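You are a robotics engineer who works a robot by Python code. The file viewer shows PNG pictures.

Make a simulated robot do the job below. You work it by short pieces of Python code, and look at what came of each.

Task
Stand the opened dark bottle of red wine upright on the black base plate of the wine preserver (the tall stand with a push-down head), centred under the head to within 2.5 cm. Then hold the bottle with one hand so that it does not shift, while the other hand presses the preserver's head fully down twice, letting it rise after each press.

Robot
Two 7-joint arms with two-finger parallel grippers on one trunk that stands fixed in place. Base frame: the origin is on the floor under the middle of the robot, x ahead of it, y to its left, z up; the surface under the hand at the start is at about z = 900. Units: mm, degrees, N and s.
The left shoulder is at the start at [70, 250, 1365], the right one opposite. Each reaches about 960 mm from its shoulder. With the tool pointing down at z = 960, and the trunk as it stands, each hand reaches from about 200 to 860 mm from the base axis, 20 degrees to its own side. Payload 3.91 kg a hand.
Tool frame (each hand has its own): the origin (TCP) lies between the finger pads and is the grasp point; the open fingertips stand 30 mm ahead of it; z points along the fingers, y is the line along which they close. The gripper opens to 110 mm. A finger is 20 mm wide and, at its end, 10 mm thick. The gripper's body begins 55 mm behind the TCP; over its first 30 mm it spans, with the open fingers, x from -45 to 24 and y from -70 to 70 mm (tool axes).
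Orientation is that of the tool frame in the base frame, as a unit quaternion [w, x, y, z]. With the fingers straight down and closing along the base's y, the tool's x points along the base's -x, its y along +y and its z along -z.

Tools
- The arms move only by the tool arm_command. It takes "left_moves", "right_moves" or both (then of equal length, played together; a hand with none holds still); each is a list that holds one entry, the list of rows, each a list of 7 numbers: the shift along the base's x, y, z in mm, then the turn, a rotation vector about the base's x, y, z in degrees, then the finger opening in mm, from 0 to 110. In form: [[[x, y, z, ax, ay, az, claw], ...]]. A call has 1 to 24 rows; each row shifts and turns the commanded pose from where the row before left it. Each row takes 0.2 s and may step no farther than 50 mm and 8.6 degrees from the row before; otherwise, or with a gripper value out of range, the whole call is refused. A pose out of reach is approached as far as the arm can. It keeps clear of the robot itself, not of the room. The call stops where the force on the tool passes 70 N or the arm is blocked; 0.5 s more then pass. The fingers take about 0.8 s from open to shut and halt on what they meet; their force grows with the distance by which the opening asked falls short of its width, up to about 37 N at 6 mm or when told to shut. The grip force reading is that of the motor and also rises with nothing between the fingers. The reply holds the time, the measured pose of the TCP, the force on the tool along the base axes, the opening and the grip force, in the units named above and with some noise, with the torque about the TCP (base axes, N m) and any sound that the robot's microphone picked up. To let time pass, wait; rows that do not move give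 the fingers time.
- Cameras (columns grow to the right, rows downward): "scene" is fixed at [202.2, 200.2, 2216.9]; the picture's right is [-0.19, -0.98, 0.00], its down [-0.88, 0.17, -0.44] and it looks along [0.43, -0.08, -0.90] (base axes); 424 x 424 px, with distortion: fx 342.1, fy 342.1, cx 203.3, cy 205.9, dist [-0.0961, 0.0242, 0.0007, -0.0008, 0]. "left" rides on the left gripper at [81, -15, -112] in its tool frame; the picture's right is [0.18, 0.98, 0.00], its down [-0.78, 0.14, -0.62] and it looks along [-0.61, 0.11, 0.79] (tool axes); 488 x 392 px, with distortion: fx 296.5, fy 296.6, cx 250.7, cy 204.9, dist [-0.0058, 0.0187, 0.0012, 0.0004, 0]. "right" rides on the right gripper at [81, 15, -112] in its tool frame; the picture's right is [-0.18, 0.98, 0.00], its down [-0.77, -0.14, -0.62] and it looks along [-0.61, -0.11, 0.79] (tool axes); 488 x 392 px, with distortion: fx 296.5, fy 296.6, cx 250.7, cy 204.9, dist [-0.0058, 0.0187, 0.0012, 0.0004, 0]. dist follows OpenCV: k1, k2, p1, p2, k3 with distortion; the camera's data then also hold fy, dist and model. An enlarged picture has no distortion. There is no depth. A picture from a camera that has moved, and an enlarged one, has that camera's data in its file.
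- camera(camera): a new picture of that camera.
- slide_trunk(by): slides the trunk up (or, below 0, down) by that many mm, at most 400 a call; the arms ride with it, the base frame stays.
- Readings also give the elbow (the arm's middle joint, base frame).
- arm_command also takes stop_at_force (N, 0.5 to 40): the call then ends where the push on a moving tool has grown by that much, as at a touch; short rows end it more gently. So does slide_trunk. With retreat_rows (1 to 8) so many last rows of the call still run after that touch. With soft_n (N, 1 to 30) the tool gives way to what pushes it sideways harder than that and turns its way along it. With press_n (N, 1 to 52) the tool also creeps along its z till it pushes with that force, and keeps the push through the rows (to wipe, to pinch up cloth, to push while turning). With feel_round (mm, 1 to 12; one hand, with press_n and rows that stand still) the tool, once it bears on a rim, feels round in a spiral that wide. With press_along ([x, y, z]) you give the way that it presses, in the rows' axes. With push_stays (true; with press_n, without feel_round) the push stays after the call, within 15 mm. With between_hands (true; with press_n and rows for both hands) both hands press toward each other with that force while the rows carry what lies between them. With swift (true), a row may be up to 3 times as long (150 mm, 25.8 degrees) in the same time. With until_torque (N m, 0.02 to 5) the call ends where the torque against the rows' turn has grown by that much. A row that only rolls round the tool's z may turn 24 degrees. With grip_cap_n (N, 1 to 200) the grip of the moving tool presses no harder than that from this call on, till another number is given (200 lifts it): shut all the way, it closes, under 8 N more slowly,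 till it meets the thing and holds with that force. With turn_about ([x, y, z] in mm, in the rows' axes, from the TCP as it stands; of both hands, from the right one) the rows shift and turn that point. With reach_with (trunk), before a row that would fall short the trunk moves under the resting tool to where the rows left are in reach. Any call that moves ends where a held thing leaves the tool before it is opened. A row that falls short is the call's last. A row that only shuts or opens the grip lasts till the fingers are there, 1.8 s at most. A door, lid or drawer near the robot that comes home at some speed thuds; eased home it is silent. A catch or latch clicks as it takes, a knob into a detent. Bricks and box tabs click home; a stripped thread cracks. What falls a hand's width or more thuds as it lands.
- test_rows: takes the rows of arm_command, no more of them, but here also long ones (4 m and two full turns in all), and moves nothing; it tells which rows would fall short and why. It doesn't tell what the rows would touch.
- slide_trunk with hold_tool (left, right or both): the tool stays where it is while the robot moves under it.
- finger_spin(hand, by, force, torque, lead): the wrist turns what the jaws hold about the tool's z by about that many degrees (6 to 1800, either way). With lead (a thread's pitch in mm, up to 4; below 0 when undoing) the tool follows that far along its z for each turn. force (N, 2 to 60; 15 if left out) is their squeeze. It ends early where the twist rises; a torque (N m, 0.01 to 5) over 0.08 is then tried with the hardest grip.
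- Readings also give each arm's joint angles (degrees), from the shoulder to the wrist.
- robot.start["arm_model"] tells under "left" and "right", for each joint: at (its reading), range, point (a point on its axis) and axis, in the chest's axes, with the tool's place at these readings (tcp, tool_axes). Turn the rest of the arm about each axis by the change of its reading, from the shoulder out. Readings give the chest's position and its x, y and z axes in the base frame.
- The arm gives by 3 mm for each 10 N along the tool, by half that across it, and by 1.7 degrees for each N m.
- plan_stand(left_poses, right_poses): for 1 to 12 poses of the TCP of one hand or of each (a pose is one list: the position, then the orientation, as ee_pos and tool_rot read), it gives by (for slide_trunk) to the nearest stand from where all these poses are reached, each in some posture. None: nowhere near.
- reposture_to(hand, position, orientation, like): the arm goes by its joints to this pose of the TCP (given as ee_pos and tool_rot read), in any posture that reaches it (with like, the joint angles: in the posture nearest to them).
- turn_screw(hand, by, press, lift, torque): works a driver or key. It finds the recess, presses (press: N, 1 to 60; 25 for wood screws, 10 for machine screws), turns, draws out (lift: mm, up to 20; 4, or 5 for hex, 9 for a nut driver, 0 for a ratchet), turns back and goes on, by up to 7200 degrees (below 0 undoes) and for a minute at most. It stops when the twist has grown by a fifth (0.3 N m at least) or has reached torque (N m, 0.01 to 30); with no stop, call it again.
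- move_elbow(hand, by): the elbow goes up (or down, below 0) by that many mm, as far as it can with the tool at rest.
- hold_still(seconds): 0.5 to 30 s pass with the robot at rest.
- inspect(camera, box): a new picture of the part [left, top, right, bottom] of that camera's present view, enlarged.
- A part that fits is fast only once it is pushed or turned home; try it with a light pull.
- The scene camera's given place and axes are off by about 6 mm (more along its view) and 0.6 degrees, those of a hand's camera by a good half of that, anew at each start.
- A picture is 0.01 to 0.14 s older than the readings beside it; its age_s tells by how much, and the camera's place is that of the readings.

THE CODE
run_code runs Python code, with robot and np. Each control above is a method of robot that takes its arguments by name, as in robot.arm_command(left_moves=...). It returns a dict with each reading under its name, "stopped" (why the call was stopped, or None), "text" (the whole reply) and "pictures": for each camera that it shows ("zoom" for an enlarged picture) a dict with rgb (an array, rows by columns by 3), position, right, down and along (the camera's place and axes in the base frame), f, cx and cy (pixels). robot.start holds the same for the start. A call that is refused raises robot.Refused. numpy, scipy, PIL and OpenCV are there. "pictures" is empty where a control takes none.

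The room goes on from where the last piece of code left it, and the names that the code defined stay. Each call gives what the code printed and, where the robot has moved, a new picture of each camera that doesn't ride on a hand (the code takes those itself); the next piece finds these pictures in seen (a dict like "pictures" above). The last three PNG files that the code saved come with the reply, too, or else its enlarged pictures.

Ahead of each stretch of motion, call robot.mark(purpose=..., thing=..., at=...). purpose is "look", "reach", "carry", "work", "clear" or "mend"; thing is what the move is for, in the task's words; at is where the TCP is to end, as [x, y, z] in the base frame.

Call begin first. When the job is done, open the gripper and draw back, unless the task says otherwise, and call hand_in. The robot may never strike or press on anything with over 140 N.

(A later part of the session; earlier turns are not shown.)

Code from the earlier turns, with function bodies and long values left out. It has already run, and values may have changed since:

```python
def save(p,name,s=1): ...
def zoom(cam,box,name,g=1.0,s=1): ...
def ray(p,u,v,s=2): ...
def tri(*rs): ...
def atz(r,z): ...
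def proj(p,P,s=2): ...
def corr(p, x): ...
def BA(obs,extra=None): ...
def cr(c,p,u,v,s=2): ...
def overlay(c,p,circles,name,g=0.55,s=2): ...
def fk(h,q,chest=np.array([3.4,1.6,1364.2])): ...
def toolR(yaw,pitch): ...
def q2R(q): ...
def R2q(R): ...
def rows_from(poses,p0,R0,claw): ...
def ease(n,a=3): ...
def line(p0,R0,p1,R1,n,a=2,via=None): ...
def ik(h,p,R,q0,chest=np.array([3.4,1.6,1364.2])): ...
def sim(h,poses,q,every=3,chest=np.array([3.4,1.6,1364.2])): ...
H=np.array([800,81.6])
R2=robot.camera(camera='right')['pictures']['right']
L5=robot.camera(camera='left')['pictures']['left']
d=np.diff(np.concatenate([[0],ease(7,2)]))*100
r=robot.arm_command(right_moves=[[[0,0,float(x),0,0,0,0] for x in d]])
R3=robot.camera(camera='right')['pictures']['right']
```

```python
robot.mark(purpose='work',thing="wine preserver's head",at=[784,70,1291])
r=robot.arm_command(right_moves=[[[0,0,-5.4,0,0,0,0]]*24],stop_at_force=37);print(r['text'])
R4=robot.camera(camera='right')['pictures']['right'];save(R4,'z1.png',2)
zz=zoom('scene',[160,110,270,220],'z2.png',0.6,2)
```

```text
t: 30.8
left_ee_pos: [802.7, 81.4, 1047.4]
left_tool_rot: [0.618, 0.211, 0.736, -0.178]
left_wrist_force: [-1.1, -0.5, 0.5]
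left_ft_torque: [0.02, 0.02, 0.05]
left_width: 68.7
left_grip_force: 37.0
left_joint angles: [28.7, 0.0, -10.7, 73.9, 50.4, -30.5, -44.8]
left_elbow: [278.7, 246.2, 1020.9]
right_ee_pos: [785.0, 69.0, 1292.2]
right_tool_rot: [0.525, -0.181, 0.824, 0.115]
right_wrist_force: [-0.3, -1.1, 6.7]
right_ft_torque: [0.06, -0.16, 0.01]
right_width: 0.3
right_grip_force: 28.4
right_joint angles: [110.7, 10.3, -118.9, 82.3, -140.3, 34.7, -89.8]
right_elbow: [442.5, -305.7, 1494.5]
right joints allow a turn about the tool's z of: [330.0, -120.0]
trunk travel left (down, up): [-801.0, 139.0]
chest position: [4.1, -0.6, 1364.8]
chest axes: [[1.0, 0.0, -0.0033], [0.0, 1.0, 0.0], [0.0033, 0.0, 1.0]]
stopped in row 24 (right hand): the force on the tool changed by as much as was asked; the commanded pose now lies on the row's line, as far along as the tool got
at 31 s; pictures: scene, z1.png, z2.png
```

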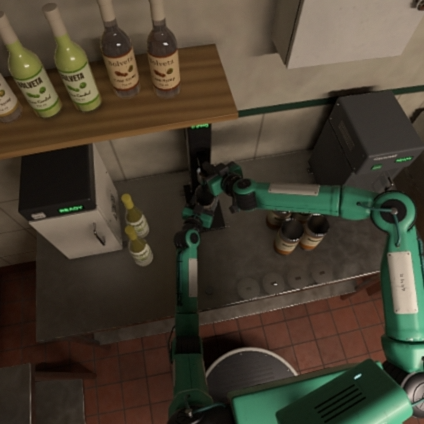

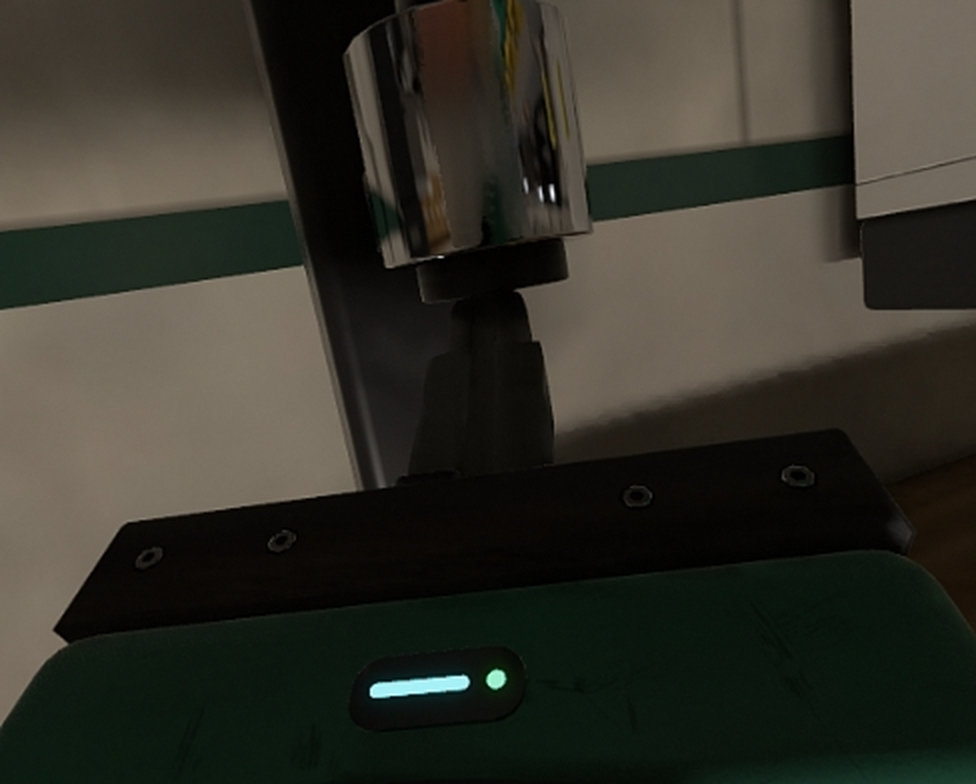

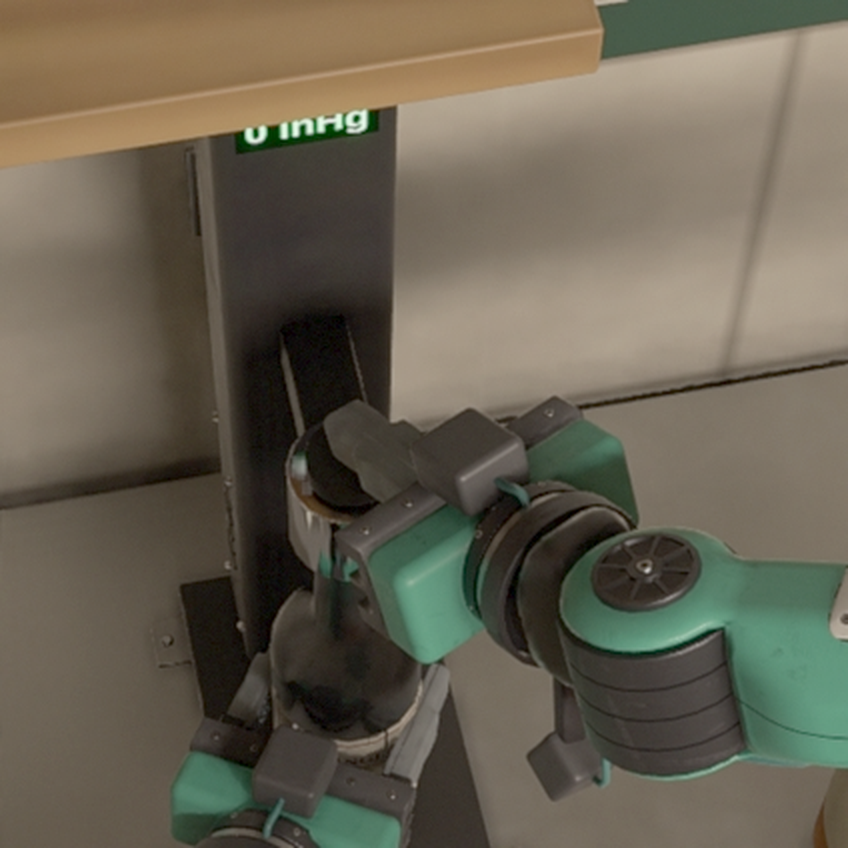

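```python
robot.mark(purpose='work',thing="wine preserver's head",at=[785,69,1392])
r=robot.arm_command(right_moves=[[[0,0,float(x),0,0,0,0] for x in d]]);print(r['text'])
R5=robot.camera(camera='right')['pictures']['right'];save(R5,'z1.png',2)
zz=zoom('scene',[160,110,270,220],'z2.png',0.6,2)
```

```text
t: 32.7
left_ee_pos: [803.0, 81.5, 1047.4]
left_tool_rot: [0.619, 0.211, 0.736, -0.177]
left_wrist_force: [-1.0, 0.0, 0.6]
left_ft_torque: [0.03, -0.07, 0.01]
left_width: 68.7
left_grip_force: 37.3
left_joint angles: [28.5, 0.0, -10.7, 74.1, 50.4, -30.5, -44.8]
left_elbow: [277.1, 245.1, 1022.3]
right_ee_pos: [786.8, 69.2, 1390.4]
right_tool_rot: [0.519, -0.182, 0.828, 0.113]
right_wrist_force: [-1.8, 0.6, -0.5]
right_ft_torque: [-0.01, 0.0, 0.03]
right_width: 0.3
right_grip_force: 28.8
right_joint angles: [121.3, 9.0, -120.7, 79.7, -120.1, 31.7, -102.0]
right_elbow: [416.8, -294.0, 1563.7]
right joints allow a turn about the tool's z of: [330.0, -100.0]
trunk travel left (down, up): [-801.0, 139.0]
chest position: [6.5, 0.2, 1366.1]
chest axes: [[1.0, 0.0, -0.0042], [0.0, 1.0, -0.0001], [0.0042, 0.0001, 1.0]]
at 33 s; pictures: scene, z1.png, z2.png
```

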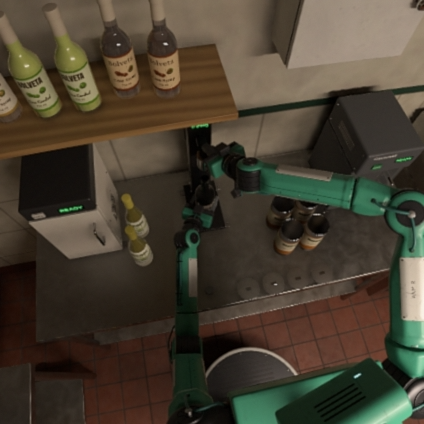

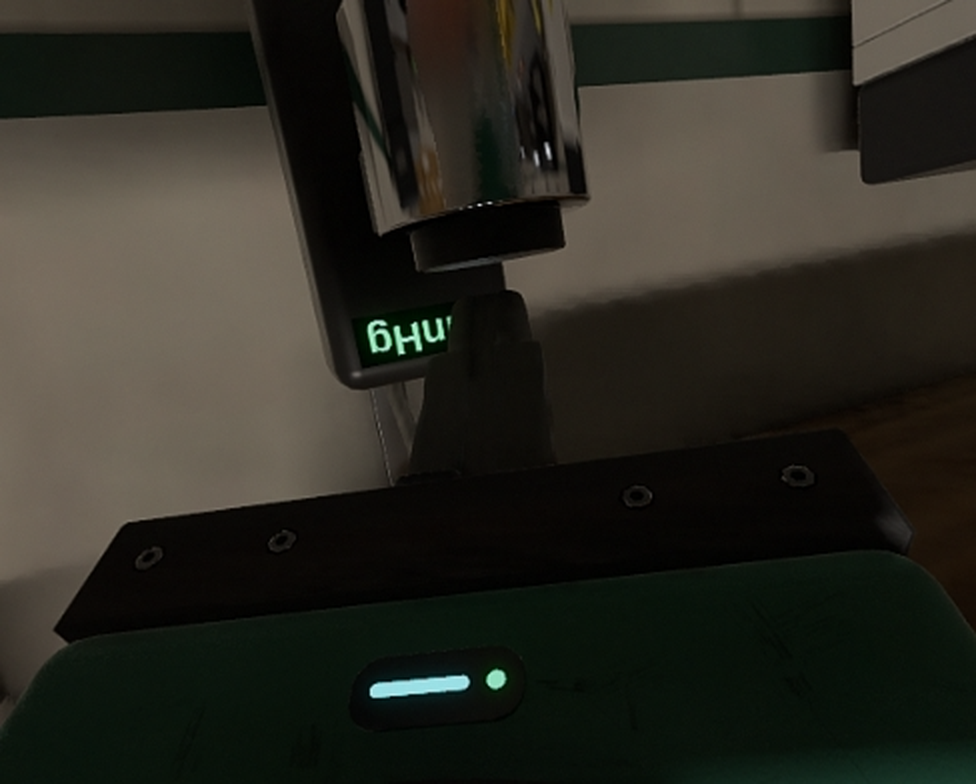

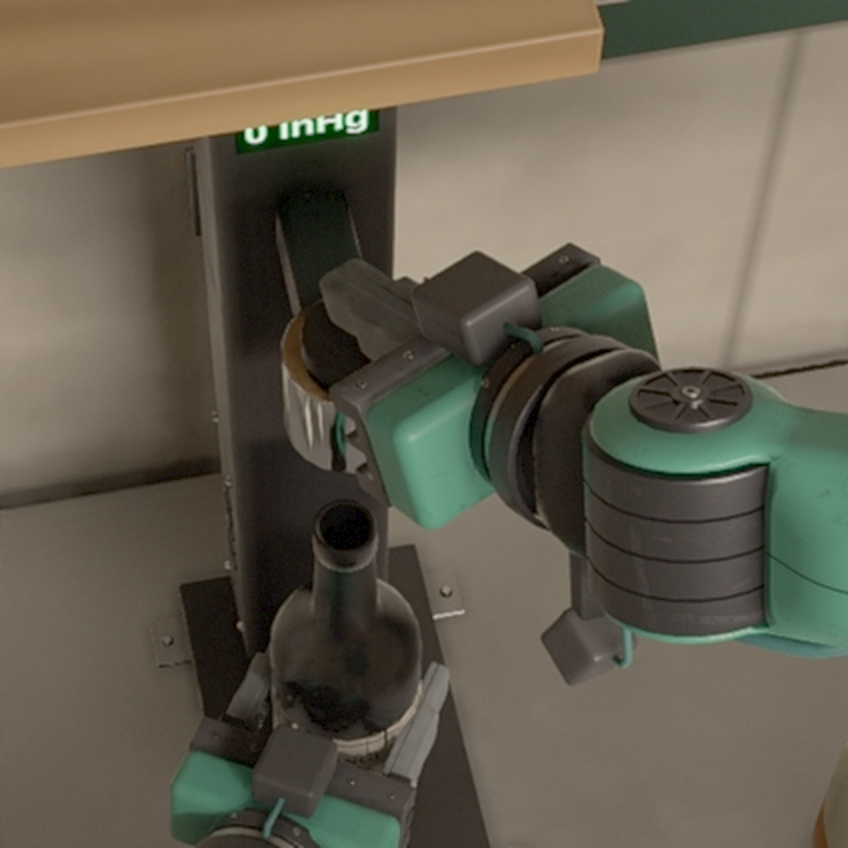

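```python
w=np.diff(np.concatenate([[0],ease(7,2)]))
dl=np.array([-127,79,15.]);dr=np.array([-140,-95,10.])
lrows=[[0,0,0,0,0,0,110]]+[[*map(float,dl*x),0,0,0,110] for x in w]
rrows=[[0,0,0,0,0,0,0]]+[[*map(float,dr*x),0,0,0,float(min(110,20*(i+1)))] for i,x in enumerate(w)]
t=robot.test_rows(left_moves=[lrows],right_moves=[rrows])['text'];print(t)
if t.startswith('every'):
    robot.mark(purpose='clear',thing='opened dark bottle of red wine',at=[676,160,1062])
    r=robot.arm_command(left_moves=[lrows],right_moves=[rrows]);print(r['text'])
    cs=[(*H,913,36),(*H,1206,14.5),(*H,1355,20)]
    zz=zoom('scene',[150,125,265,240],'z2.png',0.6,2);overlay('s',zz,cs,'z2.png')
    L6=robot.camera(camera='left')['pictures']['left'];overlay('l',L6,[(*H,980,36),(*H,1065,36)],'z1.png')
    R6=robot.camera(camera='right')['pictures']['right'];overlay('r',R6,cs[1:],'z3.png')
```

```text
every row is in reach
t: 37.0
left_ee_pos: [674.3, 162.5, 1060.3]
left_tool_rot: [0.619, 0.209, 0.736, -0.178]
left_wrist_force: [0.8, 0.6, -0.7]
left_ft_torque: [0.01, 0.0, 0.0]
left_width: 110.0
left_grip_force: 0.0
left_joint angles: [10.6, 8.0, -5.7, 101.6, 49.7, -39.0, -37.5]
left_elbow: [160.9, 304.4, 983.0]
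right_ee_pos: [645.1, -25.6, 1400.6]
right_tool_rot: [0.519, -0.182, 0.827, 0.114]
right_wrist_force: [0.2, -0.7, -0.1]
right_ft_torque: [-0.01, 0.0, 0.0]
right_width: 109.9
right_grip_force: 0.0
right_joint angles: [130.4, 28.5, -119.0, 113.2, -131.3, 42.8, -90.2]
right_elbow: [349.5, -427.2, 1591.5]
left joints allow a turn about the tool's z of: [320.0, -60.0]
right joints allow a turn about the tool's z of: [330.0, -120.0]
trunk travel left (down, up): [-801.0, 139.0]
chest position: [4.9, 0.5, 1365.3]
chest axes: [[1.0, 0.0, -0.0034], [0.0, 1.0, -0.0001], [0.0034, 0.0001, 1.0]]
at 37 s; pictures: scene, z2.png, z1.png, z3.png
```

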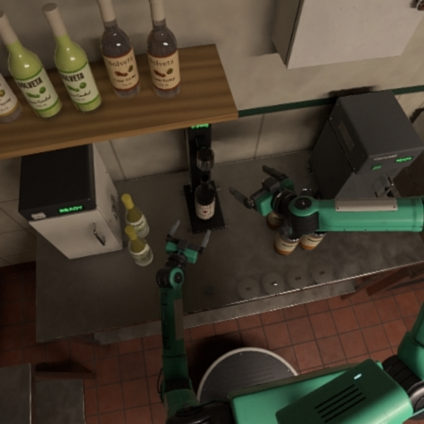

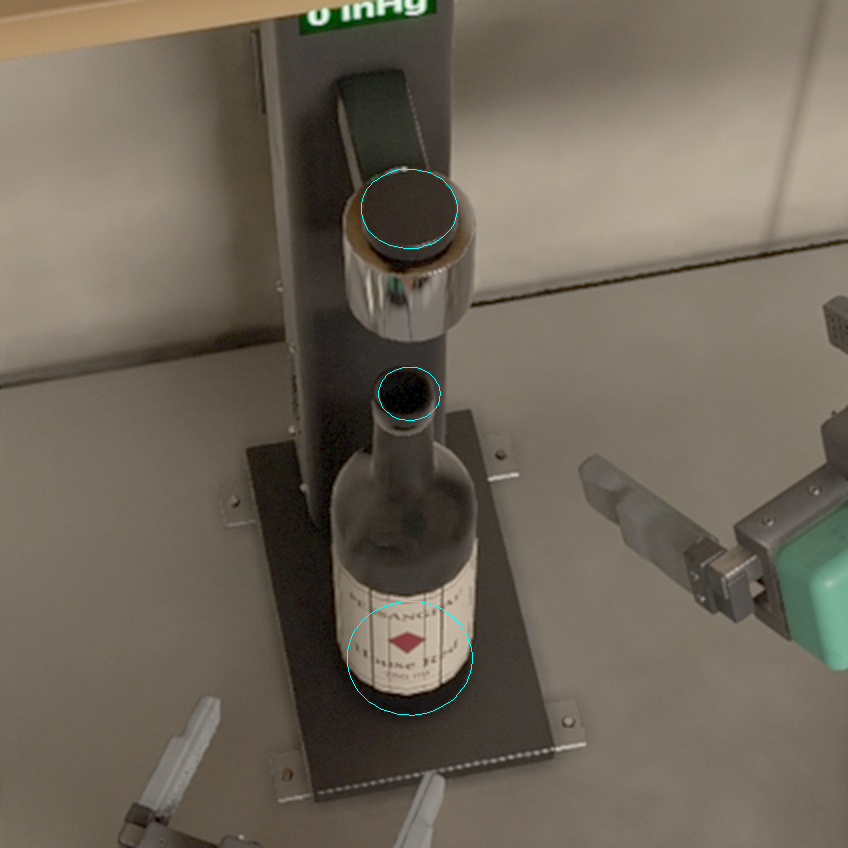

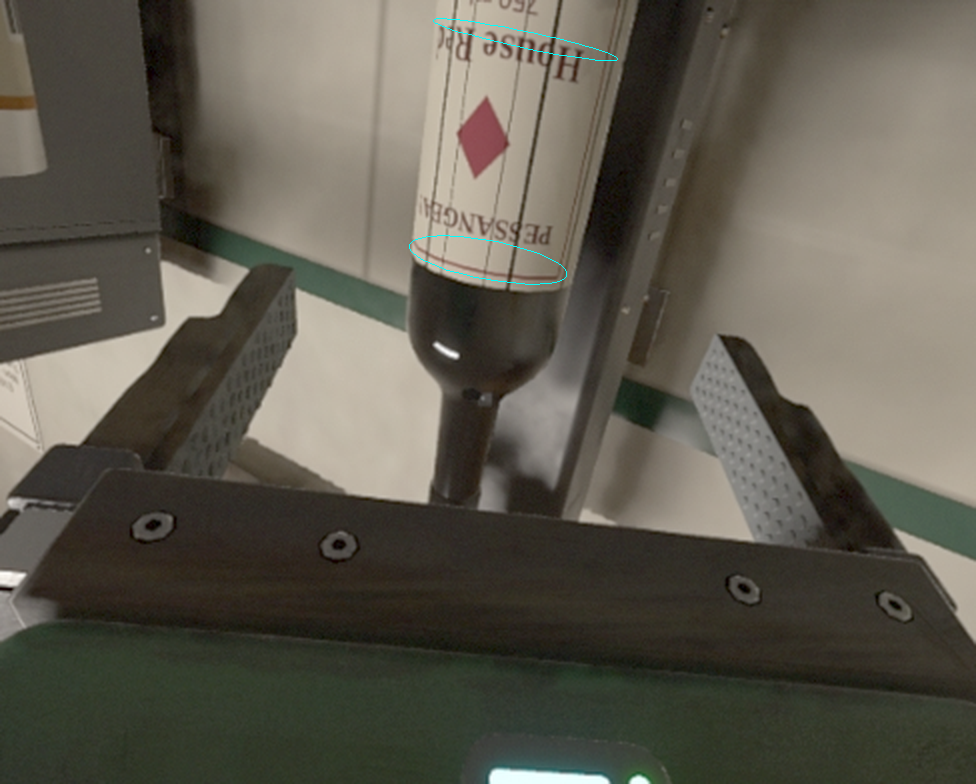

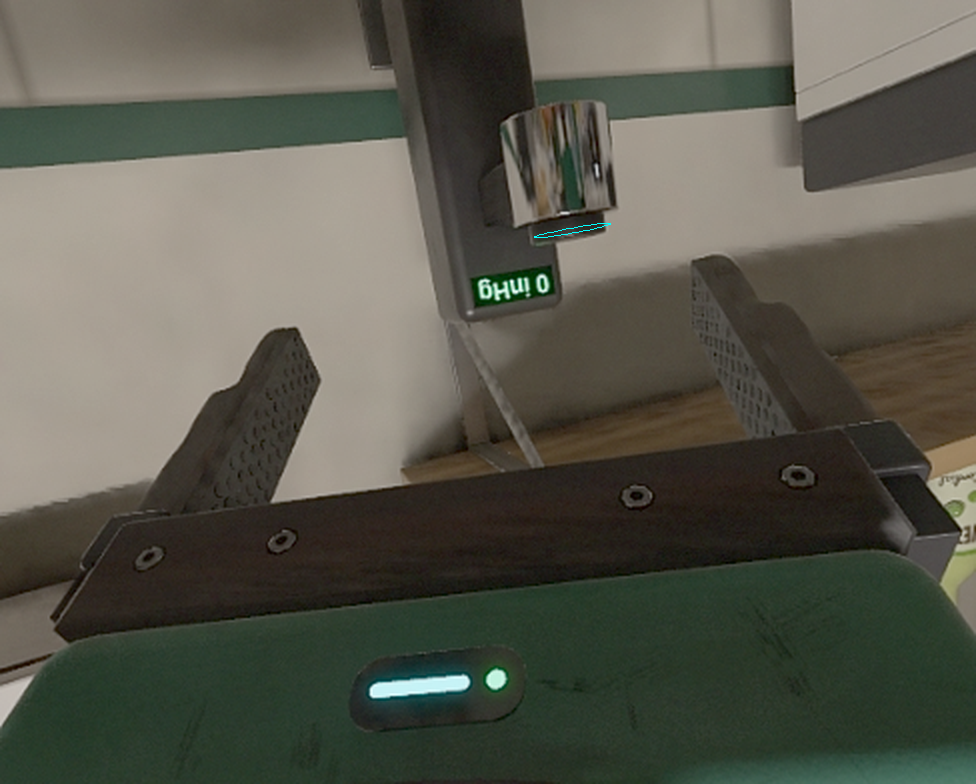

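Request:
hand_in()

```text
Handed in.
```

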